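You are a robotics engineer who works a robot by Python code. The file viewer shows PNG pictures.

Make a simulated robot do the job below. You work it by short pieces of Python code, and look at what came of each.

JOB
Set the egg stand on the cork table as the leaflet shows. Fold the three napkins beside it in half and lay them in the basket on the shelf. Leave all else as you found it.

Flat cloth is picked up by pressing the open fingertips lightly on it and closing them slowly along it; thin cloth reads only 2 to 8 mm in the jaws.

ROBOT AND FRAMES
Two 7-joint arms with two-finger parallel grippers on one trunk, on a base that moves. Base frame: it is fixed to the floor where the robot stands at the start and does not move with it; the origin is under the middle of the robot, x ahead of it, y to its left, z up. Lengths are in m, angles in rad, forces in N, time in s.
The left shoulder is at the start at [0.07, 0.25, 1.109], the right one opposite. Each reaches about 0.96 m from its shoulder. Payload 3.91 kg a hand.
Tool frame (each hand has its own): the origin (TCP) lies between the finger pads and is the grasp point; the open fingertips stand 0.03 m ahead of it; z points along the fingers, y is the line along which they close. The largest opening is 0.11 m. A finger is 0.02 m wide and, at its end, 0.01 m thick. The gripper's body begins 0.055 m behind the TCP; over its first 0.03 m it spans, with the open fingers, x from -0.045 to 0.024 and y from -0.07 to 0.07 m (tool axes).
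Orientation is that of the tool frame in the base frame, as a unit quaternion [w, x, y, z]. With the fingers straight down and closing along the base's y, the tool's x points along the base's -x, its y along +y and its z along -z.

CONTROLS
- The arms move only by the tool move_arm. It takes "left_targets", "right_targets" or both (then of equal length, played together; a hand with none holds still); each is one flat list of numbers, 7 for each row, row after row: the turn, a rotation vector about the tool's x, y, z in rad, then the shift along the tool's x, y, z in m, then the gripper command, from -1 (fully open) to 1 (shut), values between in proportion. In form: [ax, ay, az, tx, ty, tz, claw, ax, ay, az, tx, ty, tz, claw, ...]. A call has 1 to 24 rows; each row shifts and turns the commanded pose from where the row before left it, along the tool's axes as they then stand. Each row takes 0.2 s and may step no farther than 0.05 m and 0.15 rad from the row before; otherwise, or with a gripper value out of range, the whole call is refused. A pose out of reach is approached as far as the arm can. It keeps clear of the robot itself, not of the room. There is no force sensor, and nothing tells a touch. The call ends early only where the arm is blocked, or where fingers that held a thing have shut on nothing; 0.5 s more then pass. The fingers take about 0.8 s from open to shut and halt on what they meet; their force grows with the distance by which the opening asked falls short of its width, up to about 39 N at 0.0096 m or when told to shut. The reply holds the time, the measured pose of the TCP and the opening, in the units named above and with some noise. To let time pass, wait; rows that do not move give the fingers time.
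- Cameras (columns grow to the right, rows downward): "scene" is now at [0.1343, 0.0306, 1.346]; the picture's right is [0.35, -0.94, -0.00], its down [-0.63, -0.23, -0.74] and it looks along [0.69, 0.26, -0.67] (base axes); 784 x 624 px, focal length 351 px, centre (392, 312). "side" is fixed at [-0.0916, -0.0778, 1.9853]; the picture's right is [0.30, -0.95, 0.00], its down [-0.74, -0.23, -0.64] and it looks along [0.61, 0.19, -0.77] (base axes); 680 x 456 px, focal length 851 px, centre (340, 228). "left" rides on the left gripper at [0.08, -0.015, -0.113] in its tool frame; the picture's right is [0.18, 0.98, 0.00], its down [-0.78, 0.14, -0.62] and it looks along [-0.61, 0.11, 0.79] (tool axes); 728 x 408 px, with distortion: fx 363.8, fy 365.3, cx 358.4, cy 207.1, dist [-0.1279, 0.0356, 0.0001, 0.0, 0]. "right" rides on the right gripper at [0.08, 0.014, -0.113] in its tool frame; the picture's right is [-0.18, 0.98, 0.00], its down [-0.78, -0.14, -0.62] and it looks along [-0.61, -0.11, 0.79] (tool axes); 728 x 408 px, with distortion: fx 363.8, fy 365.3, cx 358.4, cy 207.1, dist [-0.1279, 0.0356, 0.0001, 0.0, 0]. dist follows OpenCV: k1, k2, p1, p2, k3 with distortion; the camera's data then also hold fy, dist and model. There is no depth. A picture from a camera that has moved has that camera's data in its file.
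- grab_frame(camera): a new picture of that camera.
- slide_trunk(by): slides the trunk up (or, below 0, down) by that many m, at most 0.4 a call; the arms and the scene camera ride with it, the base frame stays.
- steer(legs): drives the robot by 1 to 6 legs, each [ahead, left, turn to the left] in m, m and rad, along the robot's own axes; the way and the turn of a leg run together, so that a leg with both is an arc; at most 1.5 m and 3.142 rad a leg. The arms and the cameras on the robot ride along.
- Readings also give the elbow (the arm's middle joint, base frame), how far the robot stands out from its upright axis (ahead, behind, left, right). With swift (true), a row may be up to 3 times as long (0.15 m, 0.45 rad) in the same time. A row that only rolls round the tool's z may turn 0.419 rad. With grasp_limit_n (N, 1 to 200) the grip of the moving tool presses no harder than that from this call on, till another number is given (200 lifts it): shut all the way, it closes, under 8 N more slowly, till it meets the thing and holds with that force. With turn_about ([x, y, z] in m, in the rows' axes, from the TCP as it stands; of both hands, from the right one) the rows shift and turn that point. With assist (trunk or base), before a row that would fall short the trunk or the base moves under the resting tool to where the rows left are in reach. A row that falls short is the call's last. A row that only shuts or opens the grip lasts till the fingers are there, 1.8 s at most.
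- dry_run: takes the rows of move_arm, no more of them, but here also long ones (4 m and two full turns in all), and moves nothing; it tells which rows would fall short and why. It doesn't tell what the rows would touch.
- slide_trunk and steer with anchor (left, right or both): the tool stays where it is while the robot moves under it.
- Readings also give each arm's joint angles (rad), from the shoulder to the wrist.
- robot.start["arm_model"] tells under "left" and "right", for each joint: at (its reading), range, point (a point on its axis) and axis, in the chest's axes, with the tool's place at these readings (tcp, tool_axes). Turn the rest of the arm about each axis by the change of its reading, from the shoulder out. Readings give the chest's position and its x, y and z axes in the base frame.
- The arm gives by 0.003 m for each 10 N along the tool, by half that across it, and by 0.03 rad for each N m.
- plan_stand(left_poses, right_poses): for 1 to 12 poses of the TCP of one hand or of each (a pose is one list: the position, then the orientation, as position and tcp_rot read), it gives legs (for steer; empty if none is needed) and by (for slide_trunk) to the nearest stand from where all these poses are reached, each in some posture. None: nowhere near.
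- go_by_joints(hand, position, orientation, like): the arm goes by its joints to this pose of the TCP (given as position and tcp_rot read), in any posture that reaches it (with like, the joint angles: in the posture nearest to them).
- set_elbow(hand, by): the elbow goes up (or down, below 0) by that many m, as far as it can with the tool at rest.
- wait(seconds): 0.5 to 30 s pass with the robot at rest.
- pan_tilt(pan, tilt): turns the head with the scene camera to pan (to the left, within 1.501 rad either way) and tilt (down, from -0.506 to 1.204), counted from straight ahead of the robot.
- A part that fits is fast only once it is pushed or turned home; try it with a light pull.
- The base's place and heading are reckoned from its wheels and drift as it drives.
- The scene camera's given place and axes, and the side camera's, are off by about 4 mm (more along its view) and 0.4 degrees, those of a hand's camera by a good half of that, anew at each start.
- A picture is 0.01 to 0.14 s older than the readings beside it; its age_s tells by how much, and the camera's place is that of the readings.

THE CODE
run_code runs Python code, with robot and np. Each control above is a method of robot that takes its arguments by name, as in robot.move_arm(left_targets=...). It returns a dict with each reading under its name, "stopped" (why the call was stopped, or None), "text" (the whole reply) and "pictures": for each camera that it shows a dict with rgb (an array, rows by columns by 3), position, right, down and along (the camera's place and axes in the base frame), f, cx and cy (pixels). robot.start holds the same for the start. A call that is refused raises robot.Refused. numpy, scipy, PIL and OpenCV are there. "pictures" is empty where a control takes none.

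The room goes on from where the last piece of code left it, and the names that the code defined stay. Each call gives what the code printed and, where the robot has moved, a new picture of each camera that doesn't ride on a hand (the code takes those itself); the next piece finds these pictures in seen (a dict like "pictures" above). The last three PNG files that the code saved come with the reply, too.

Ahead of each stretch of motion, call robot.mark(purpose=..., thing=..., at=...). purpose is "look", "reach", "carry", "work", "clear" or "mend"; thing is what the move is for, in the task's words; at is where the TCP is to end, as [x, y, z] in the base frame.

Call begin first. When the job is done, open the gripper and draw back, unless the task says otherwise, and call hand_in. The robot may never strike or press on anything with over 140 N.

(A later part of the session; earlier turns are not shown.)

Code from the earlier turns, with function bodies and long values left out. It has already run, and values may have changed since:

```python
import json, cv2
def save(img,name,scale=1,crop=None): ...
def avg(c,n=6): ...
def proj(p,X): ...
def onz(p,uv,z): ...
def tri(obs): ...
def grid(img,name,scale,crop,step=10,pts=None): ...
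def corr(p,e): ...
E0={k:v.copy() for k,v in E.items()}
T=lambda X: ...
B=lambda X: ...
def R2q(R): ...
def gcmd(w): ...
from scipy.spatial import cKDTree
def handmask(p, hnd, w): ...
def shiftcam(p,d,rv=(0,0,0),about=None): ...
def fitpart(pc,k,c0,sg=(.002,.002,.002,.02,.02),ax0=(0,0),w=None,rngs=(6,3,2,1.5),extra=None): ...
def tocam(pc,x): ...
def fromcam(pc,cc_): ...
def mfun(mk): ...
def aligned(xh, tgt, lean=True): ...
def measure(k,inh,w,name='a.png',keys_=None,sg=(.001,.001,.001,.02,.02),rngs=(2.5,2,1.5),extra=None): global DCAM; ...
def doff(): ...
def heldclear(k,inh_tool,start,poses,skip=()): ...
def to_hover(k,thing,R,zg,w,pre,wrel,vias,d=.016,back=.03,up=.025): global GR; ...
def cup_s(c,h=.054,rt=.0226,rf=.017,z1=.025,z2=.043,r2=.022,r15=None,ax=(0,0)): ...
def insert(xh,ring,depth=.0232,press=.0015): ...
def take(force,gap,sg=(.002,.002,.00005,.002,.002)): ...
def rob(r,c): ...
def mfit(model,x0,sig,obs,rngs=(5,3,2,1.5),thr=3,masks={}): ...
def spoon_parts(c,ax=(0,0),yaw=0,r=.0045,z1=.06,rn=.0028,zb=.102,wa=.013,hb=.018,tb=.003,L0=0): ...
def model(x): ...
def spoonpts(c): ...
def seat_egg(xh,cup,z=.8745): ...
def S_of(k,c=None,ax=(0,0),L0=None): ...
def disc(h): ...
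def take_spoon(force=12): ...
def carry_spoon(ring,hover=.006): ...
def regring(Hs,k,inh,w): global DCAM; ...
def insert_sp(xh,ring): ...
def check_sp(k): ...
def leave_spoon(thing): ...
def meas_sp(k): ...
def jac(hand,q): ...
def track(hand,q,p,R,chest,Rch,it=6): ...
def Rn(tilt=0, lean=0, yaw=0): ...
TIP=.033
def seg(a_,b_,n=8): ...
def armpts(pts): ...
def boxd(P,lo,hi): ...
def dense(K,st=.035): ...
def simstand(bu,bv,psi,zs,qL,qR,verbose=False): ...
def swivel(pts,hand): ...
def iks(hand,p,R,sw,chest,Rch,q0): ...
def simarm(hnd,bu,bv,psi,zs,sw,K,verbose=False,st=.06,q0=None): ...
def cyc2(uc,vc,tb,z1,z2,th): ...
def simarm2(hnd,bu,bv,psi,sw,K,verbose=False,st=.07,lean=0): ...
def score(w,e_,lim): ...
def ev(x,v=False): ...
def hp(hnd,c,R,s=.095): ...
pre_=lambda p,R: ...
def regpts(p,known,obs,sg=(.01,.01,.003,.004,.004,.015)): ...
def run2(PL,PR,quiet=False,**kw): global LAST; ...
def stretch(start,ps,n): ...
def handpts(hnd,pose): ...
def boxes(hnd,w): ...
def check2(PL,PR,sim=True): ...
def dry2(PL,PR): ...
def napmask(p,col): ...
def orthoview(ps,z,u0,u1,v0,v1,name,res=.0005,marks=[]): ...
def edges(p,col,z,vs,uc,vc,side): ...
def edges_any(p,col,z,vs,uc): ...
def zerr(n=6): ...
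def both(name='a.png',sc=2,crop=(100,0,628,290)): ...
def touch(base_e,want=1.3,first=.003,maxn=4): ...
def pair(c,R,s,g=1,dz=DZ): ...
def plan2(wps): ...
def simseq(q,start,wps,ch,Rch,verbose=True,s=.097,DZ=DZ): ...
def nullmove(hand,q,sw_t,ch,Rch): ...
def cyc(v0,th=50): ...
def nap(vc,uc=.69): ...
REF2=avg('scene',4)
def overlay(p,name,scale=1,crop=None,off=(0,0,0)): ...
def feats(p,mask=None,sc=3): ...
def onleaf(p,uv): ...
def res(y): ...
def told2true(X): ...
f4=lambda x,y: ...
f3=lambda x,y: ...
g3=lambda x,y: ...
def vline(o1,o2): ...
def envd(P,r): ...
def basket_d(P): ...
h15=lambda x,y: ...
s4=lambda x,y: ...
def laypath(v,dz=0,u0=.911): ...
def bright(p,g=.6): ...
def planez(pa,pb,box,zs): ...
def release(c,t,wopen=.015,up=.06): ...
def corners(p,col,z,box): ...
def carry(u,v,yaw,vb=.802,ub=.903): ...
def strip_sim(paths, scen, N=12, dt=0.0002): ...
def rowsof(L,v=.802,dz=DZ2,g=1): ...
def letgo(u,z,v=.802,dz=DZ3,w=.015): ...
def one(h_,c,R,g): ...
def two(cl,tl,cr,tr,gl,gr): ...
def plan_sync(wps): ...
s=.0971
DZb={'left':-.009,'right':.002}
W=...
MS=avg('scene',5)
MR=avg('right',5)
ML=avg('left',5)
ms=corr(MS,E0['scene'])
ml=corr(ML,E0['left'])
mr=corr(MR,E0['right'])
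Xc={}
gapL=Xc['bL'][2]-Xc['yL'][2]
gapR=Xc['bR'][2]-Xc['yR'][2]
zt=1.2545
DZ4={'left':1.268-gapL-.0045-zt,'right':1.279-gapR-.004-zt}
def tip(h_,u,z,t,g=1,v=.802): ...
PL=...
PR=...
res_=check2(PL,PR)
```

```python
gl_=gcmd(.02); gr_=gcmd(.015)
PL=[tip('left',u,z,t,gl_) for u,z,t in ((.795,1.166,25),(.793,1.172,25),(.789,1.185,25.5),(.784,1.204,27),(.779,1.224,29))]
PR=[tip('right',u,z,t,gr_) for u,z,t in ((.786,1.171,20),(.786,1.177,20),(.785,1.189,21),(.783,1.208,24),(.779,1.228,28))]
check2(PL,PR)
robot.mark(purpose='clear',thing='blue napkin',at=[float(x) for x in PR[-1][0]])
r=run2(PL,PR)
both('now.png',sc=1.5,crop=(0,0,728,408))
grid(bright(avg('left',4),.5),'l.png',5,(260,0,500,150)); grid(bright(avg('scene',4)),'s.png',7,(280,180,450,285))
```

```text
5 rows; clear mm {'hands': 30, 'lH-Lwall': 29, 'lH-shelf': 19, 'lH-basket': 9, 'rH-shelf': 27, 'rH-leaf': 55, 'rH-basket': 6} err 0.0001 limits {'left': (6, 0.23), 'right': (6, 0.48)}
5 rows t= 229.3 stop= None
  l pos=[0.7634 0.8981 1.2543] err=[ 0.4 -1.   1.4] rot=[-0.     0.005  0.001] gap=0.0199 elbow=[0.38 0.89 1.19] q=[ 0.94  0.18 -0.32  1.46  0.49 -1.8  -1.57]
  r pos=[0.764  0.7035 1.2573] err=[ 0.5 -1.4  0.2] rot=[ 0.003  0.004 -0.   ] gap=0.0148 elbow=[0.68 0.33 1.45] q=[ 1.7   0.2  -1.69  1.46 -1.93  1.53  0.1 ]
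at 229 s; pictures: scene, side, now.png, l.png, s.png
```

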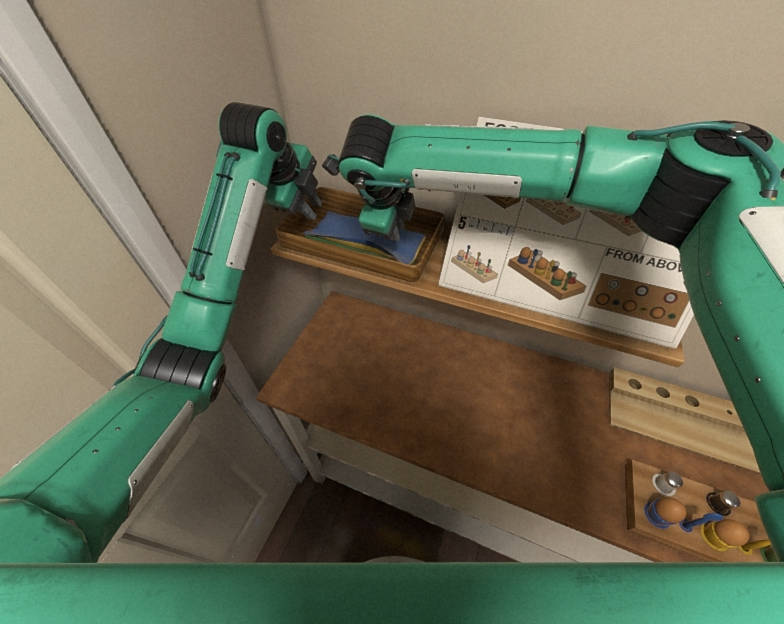

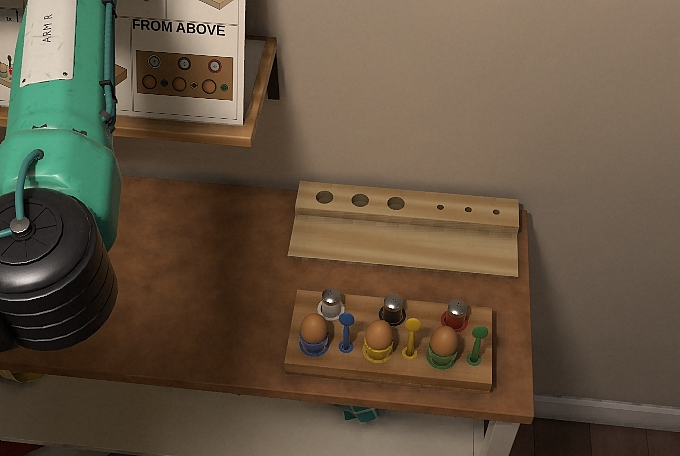

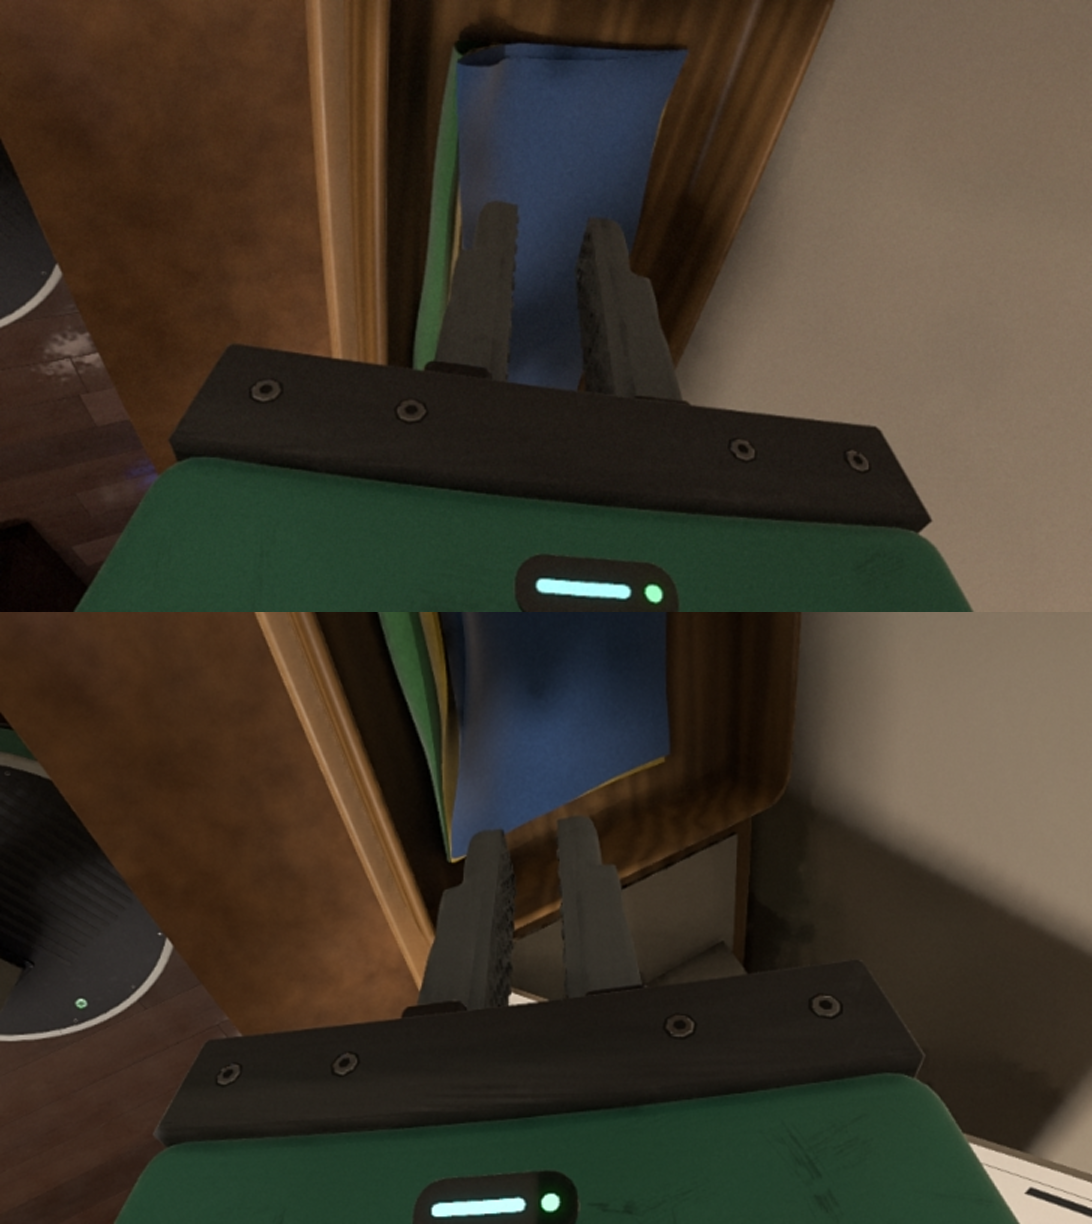

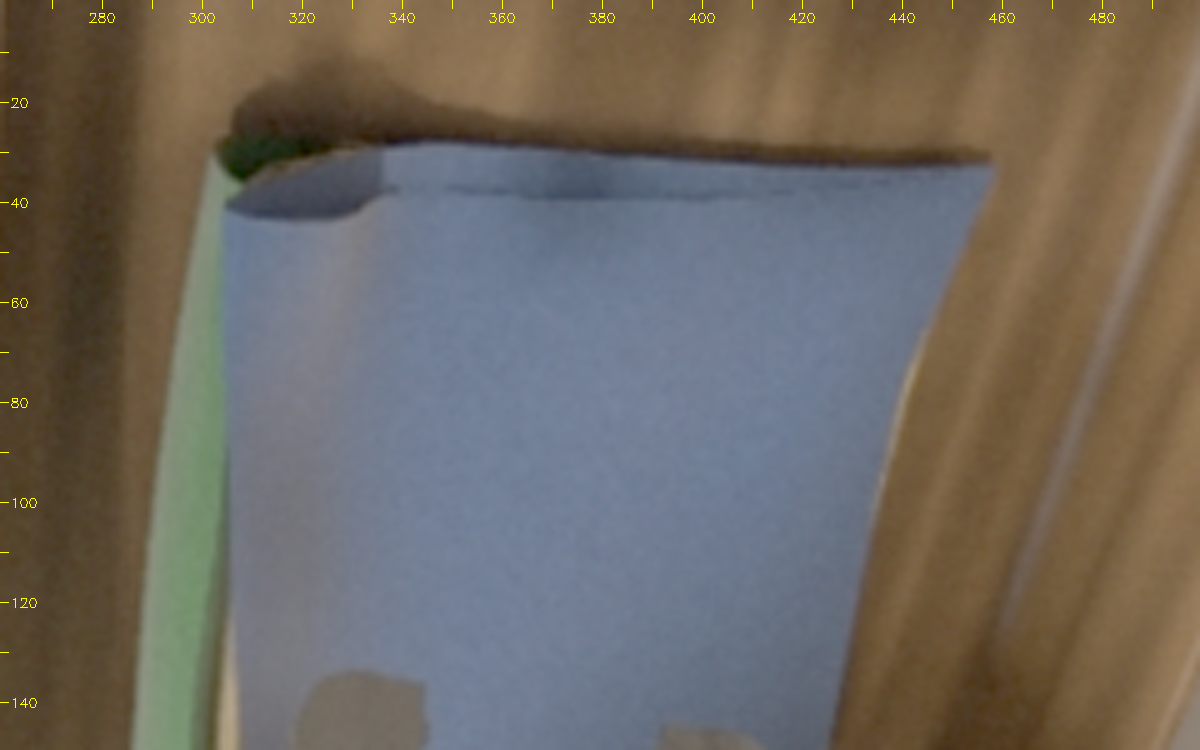

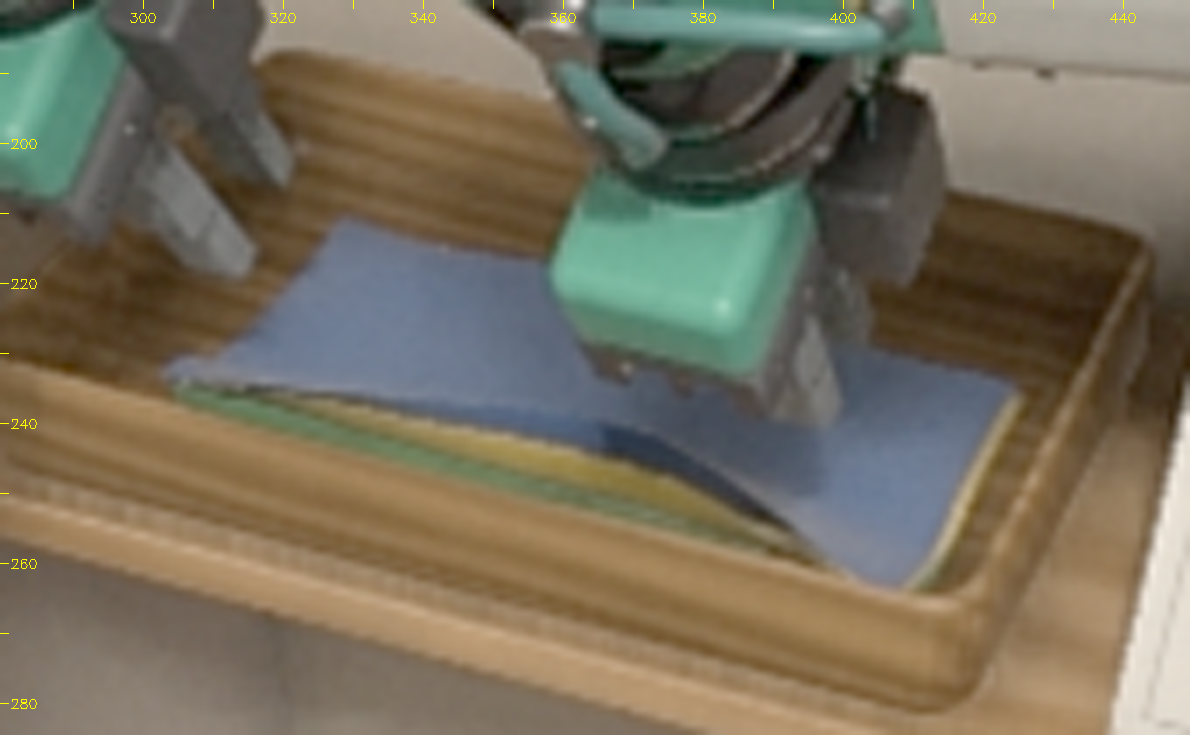

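```python
FS=avg('scene',10); FR_=avg('right',8); FL=avg('left',8)
fs=corr(FS,E0['scene']); fr=corr(FR_,E0['right']); fl=corr(FL,E0['left'])
grid(bright(FR_,.45),'r.png',5,(230,0,470,190))
q_=dict(FS); q_['rgb']=np.clip((FS['rgb'].astype(float)-20)*1.9,0,255).astype(np.uint8); grid(q_,'s.png',10,(298,205,430,272))
def raypts(p,uv,zs): return [np.round(T(onz(p,np.array([uv]),z)),4).tolist() for z in zs]
for n_,uv in (('blue crest',(369,240)),('blue crest2',(380,245.5)),('blue under',(370,246.5)),('yellow under',(370,250.5))): print(n_,raypts(fs,uv,(1.15,1.16,1.17,1.18,1.19)))
```

```text
blue crest [[0.8245, 0.7872, 1.15], [0.8128, 0.7813, 1.16], [0.8011, 0.7753, 1.17], [0.7893, 0.7693, 1.18], [0.7776, 0.7634, 1.19]]
blue crest2 [[0.8159, 0.7567, 1.15], [0.8043, 0.7514, 1.16], [0.7927, 0.746, 1.17], [0.7812, 0.7407, 1.18], [0.7696, 0.7354, 1.19]]
blue under [[0.8045, 0.7756, 1.15], [0.7931, 0.7699, 1.16], [0.7818, 0.7642, 1.17], [0.7705, 0.7584, 1.18], [0.7592, 0.7527, 1.19]]
yellow under [[0.792, 0.7699, 1.15], [0.7809, 0.7643, 1.16], [0.7698, 0.7587, 1.17], [0.7588, 0.7531, 1.18], [0.7477, 0.7475, 1.19]]
at 229 s; pictures: r.png, s.png
```

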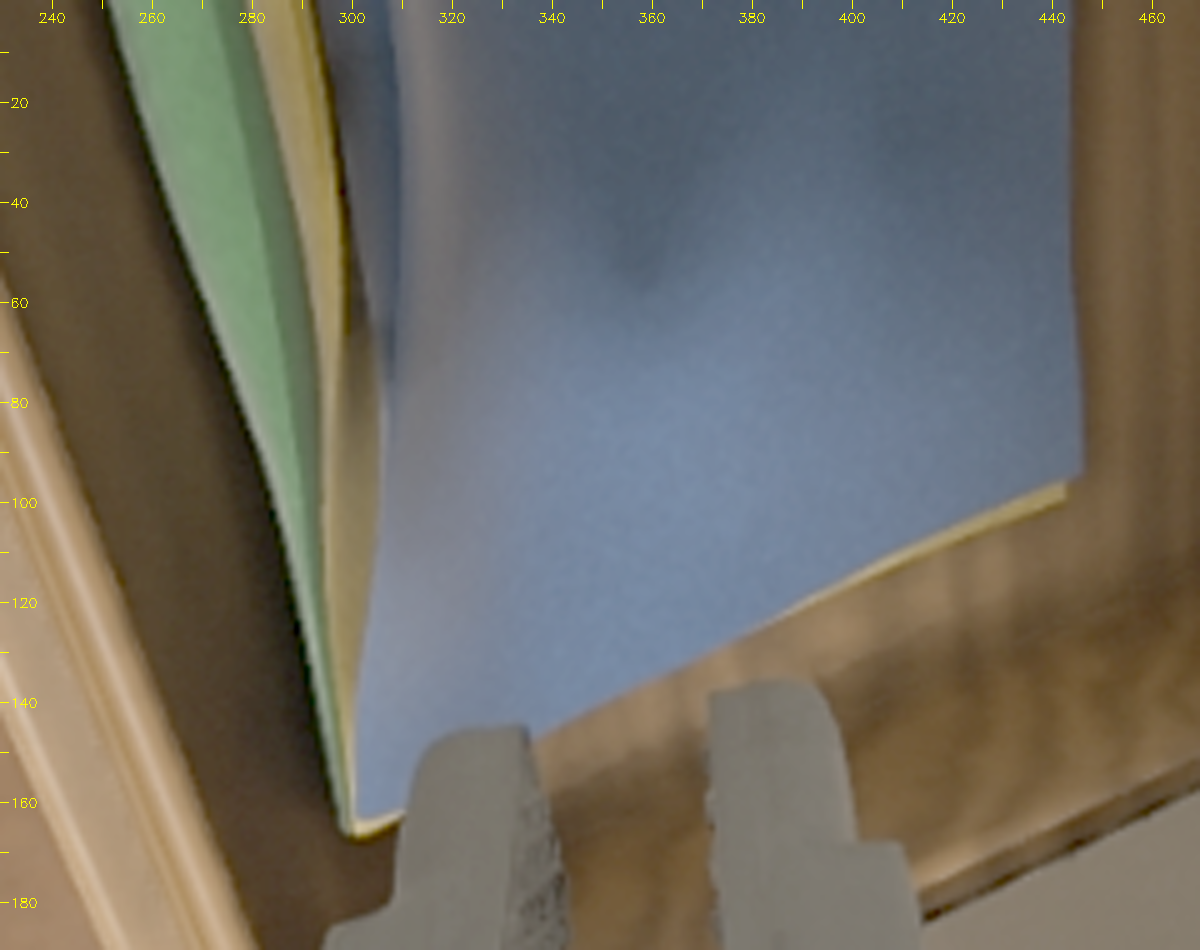

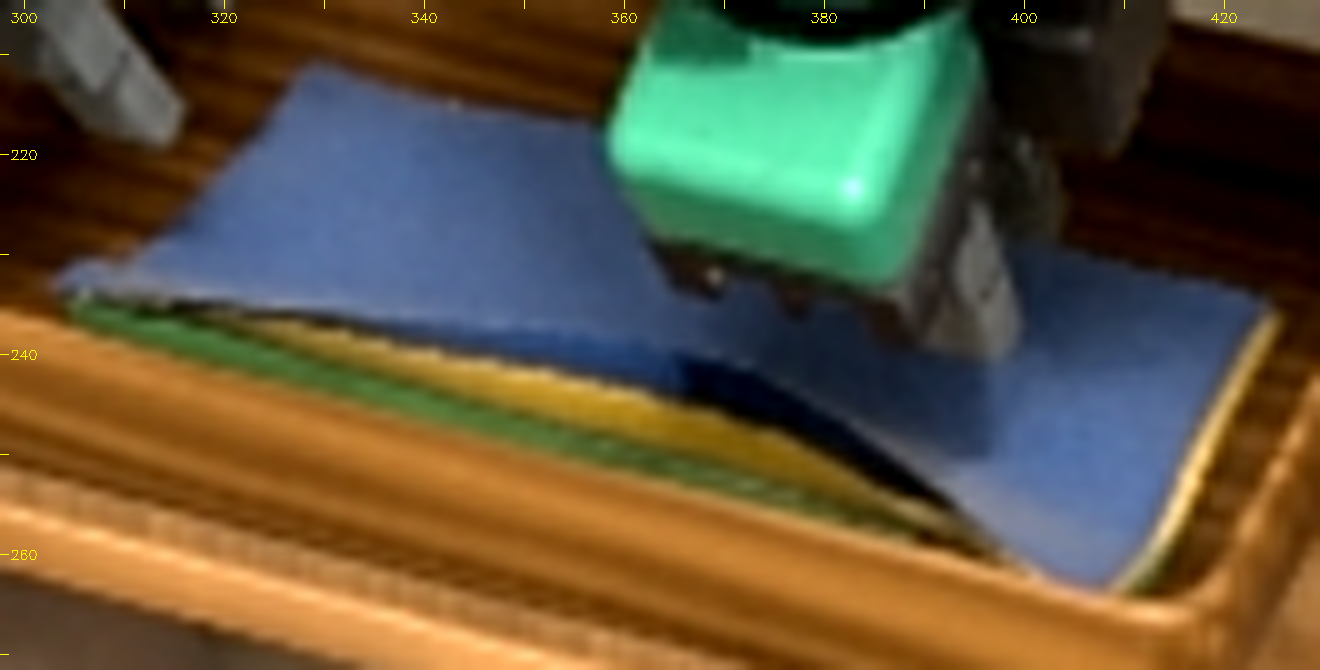

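```python
def curve_tri(uv_s,curve_r):
    # scene ray against a curve in the right hand's picture
    c=np.array(curve_r,float); t=np.linspace(0,len(c)-1,200); C=np.stack([np.interp(t,range(len(c)),c[:,j]) for j in range(2)],1)
    zs=np.arange(1.135,1.2,.0005); P=np.array([onz(fs,np.array([uv_s]),z) for z in zs]); uv=proj(fr,P); d=cKDTree(C).query(uv)[0]; i=d.argmin(); return np.round(T(P[i]),4),round(d[i],1)
blue=[(303,-30),(308,0),(309.5,20),(309.5,50),(307.5,80),(305,110),(301.5,140),(301,163)]
yel=[(283,-40),(291,0),(295,25),(298,50),(296,75),(294.5,100),(295,125),(299,163)]
grn=[(258,-40),(270,0),(280,40),(287,75),(292,105),(296,145)]
for uv in ((369,240),(375,242.5),(380,245.5),(388,250.5),(395,256)): print('blue',curve_tri(uv,blue))
for uv in ((369,246),(376,248),(383,251.5)): print('yellow',curve_tri(uv,yel))
for uv in ((369,251.5),(380,255)): print('green',curve_tri(uv,grn))
print('blue BR',tri([(fs,np.array((424.5,234.5))),(fr,np.array((446.3,94)))]))
```

```text
blue (array([0.7911, 0.7702, 1.1785]), np.float64(0.4))
blue (array([0.7893, 0.7557, 1.1775]), np.float64(0.3))
blue (array([0.787 , 0.7434, 1.175 ]), np.float64(0.4))
blue (array([0.7804, 0.7226, 1.173 ]), np.float64(0.5))
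blue (array([0.7763, 0.7054, 1.167 ]), np.float64(0.5))
yellow (array([0.7865, 0.7688, 1.1665]), np.float64(0.4))
yellow (array([0.7843, 0.7516, 1.168 ]), np.float64(0.2))
yellow (array([0.7792, 0.7334, 1.168 ]), np.float64(0.2))
green (array([0.7777, 0.7651, 1.1595]), np.float64(0.3))
green (array([0.7764, 0.7393, 1.159 ]), np.float64(0.3))
blue BR (array([0.7468, 0.8337, 1.1508]), [array([ 0.2, -0.3]), array([-0.9, -0.3])])
at 229 s; pictures: none, as the robot has not moved
```

```python
PL,PR=plan2([(pair((.70,.76,1.222),Rn(42),s,gcmd(.04)),.04,.05),(pair((.62,.68,1.08),Rn(36),s,-1),.042,.02)])
res_=check2(PL,PR); dry2(PL,PR); assert min(v_ for k,v_ in res_.items())>.018
robot.mark(purpose='clear',thing='blue napkin',at=[float(x) for x in PR[-1][0]])
r=run2(PL,PR)
ES=avg('scene',8); save(bright(ES,.8),'basket.png',6,(265,175,460,295)); save(avg('side',4),'stand.png',4,(270,170,540,400))
save(np.hstack([cv2.resize(REF2['rgb'][100:360,260:784],None,fx=1.2,fy=1.2),cv2.resize(ES['rgb'][100:360,260:784],None,fx=1.2,fy=1.2)]),'cmp.png')
```

```text
8 rows; clear mm {'hands': 30, 'lH-Lwall': 37, 'lH-frame': 35, 'lH-shelf': 49, 'lH-basket': 25, 'rH-shelf': 53, 'rH-basket': 31} err 0.0 limits {'left': (6, 0.23), 'right': (6, 0.34)}
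every row is in reach
8 rows t= 231.5 stop= None
  l pos=[0.601  0.7748 1.1049] err=[ 0.4 -2.3  2.2] rot=[0.    0.005 0.004] gap=0.11 elbow=[0.19 0.83 1.04] q=[ 0.31  0.23 -0.4   2.09  0.29 -1.64 -1.4 ]
  r pos=[0.5994 0.5811 1.1118] err=[-1.2 -1.8  1.1] rot=[-0.     0.003  0.   ] gap=0.11 elbow=[0.69 0.29 1.39] q=[ 1.53  0.3  -1.95  2.1  -2.29  1.66  0.72]
at 231 s; pictures: scene, side, basket.png, stand.png, cmp.png
```

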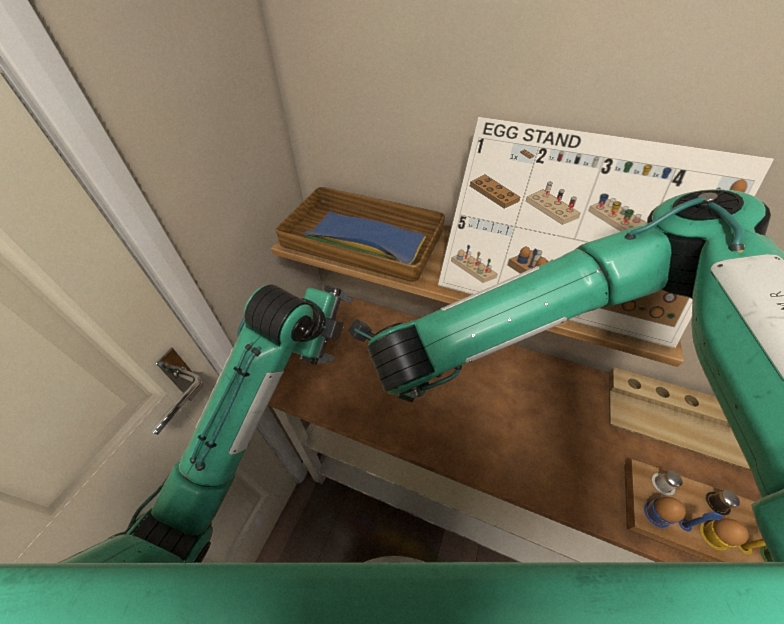

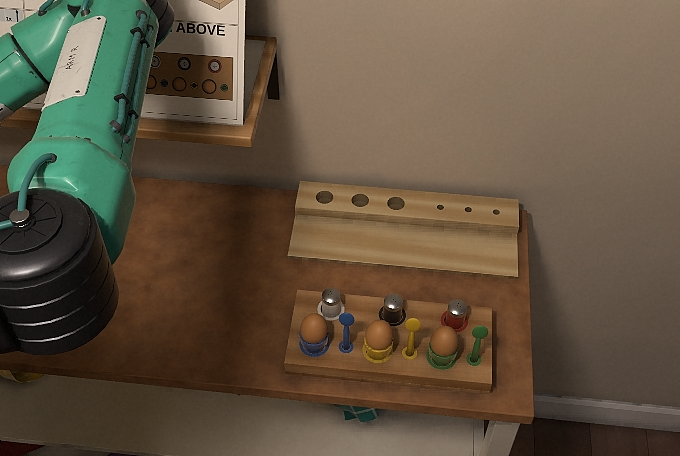

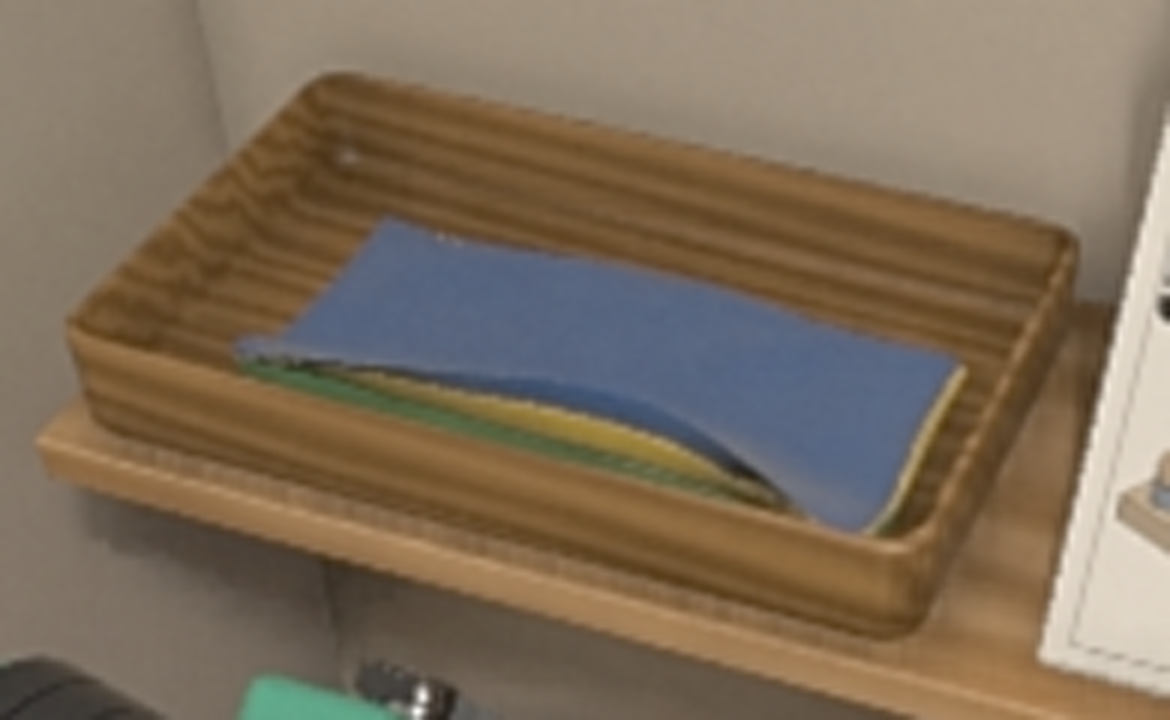

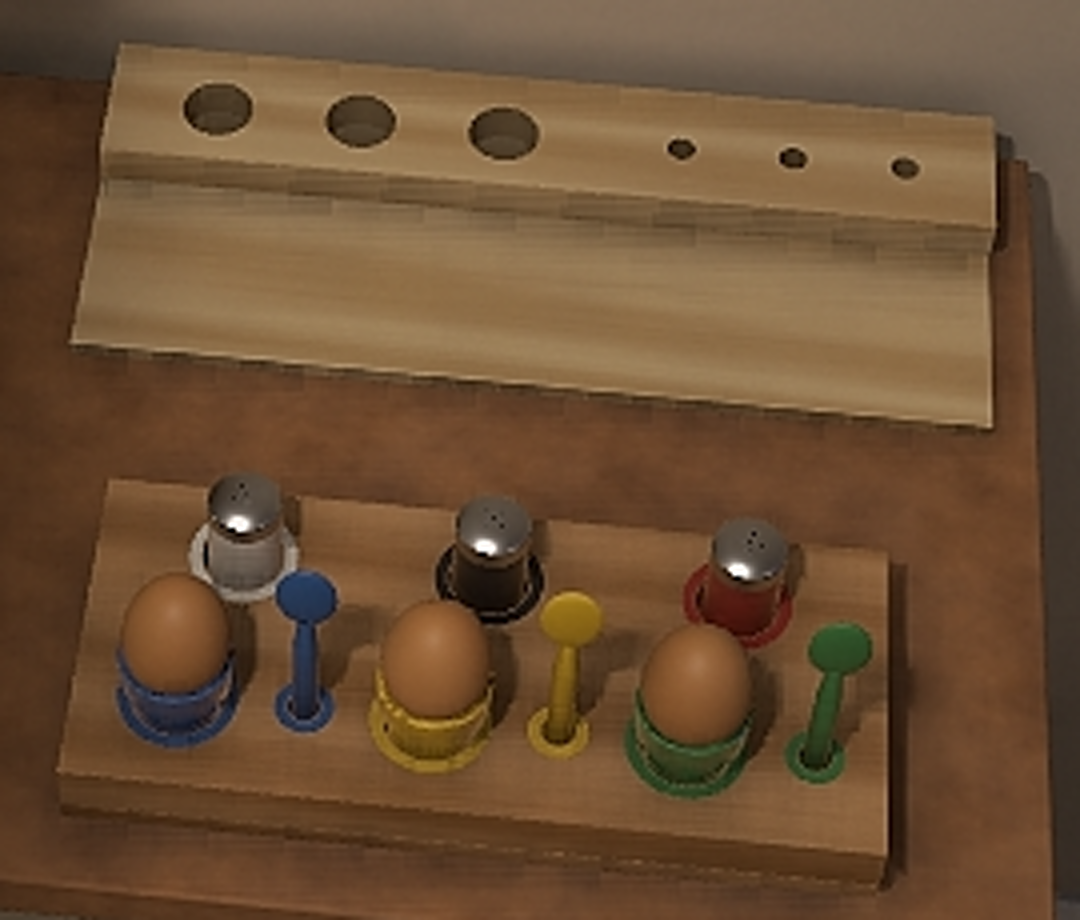

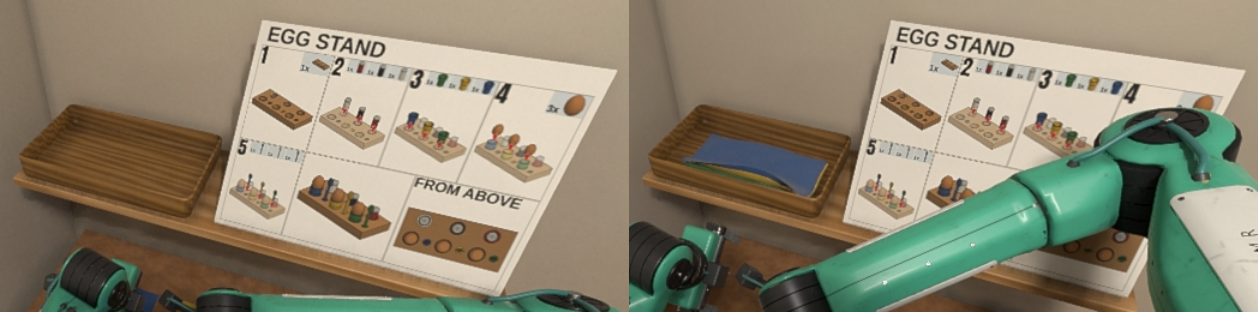

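Request:
hand_in()

```text
Handed in.
```

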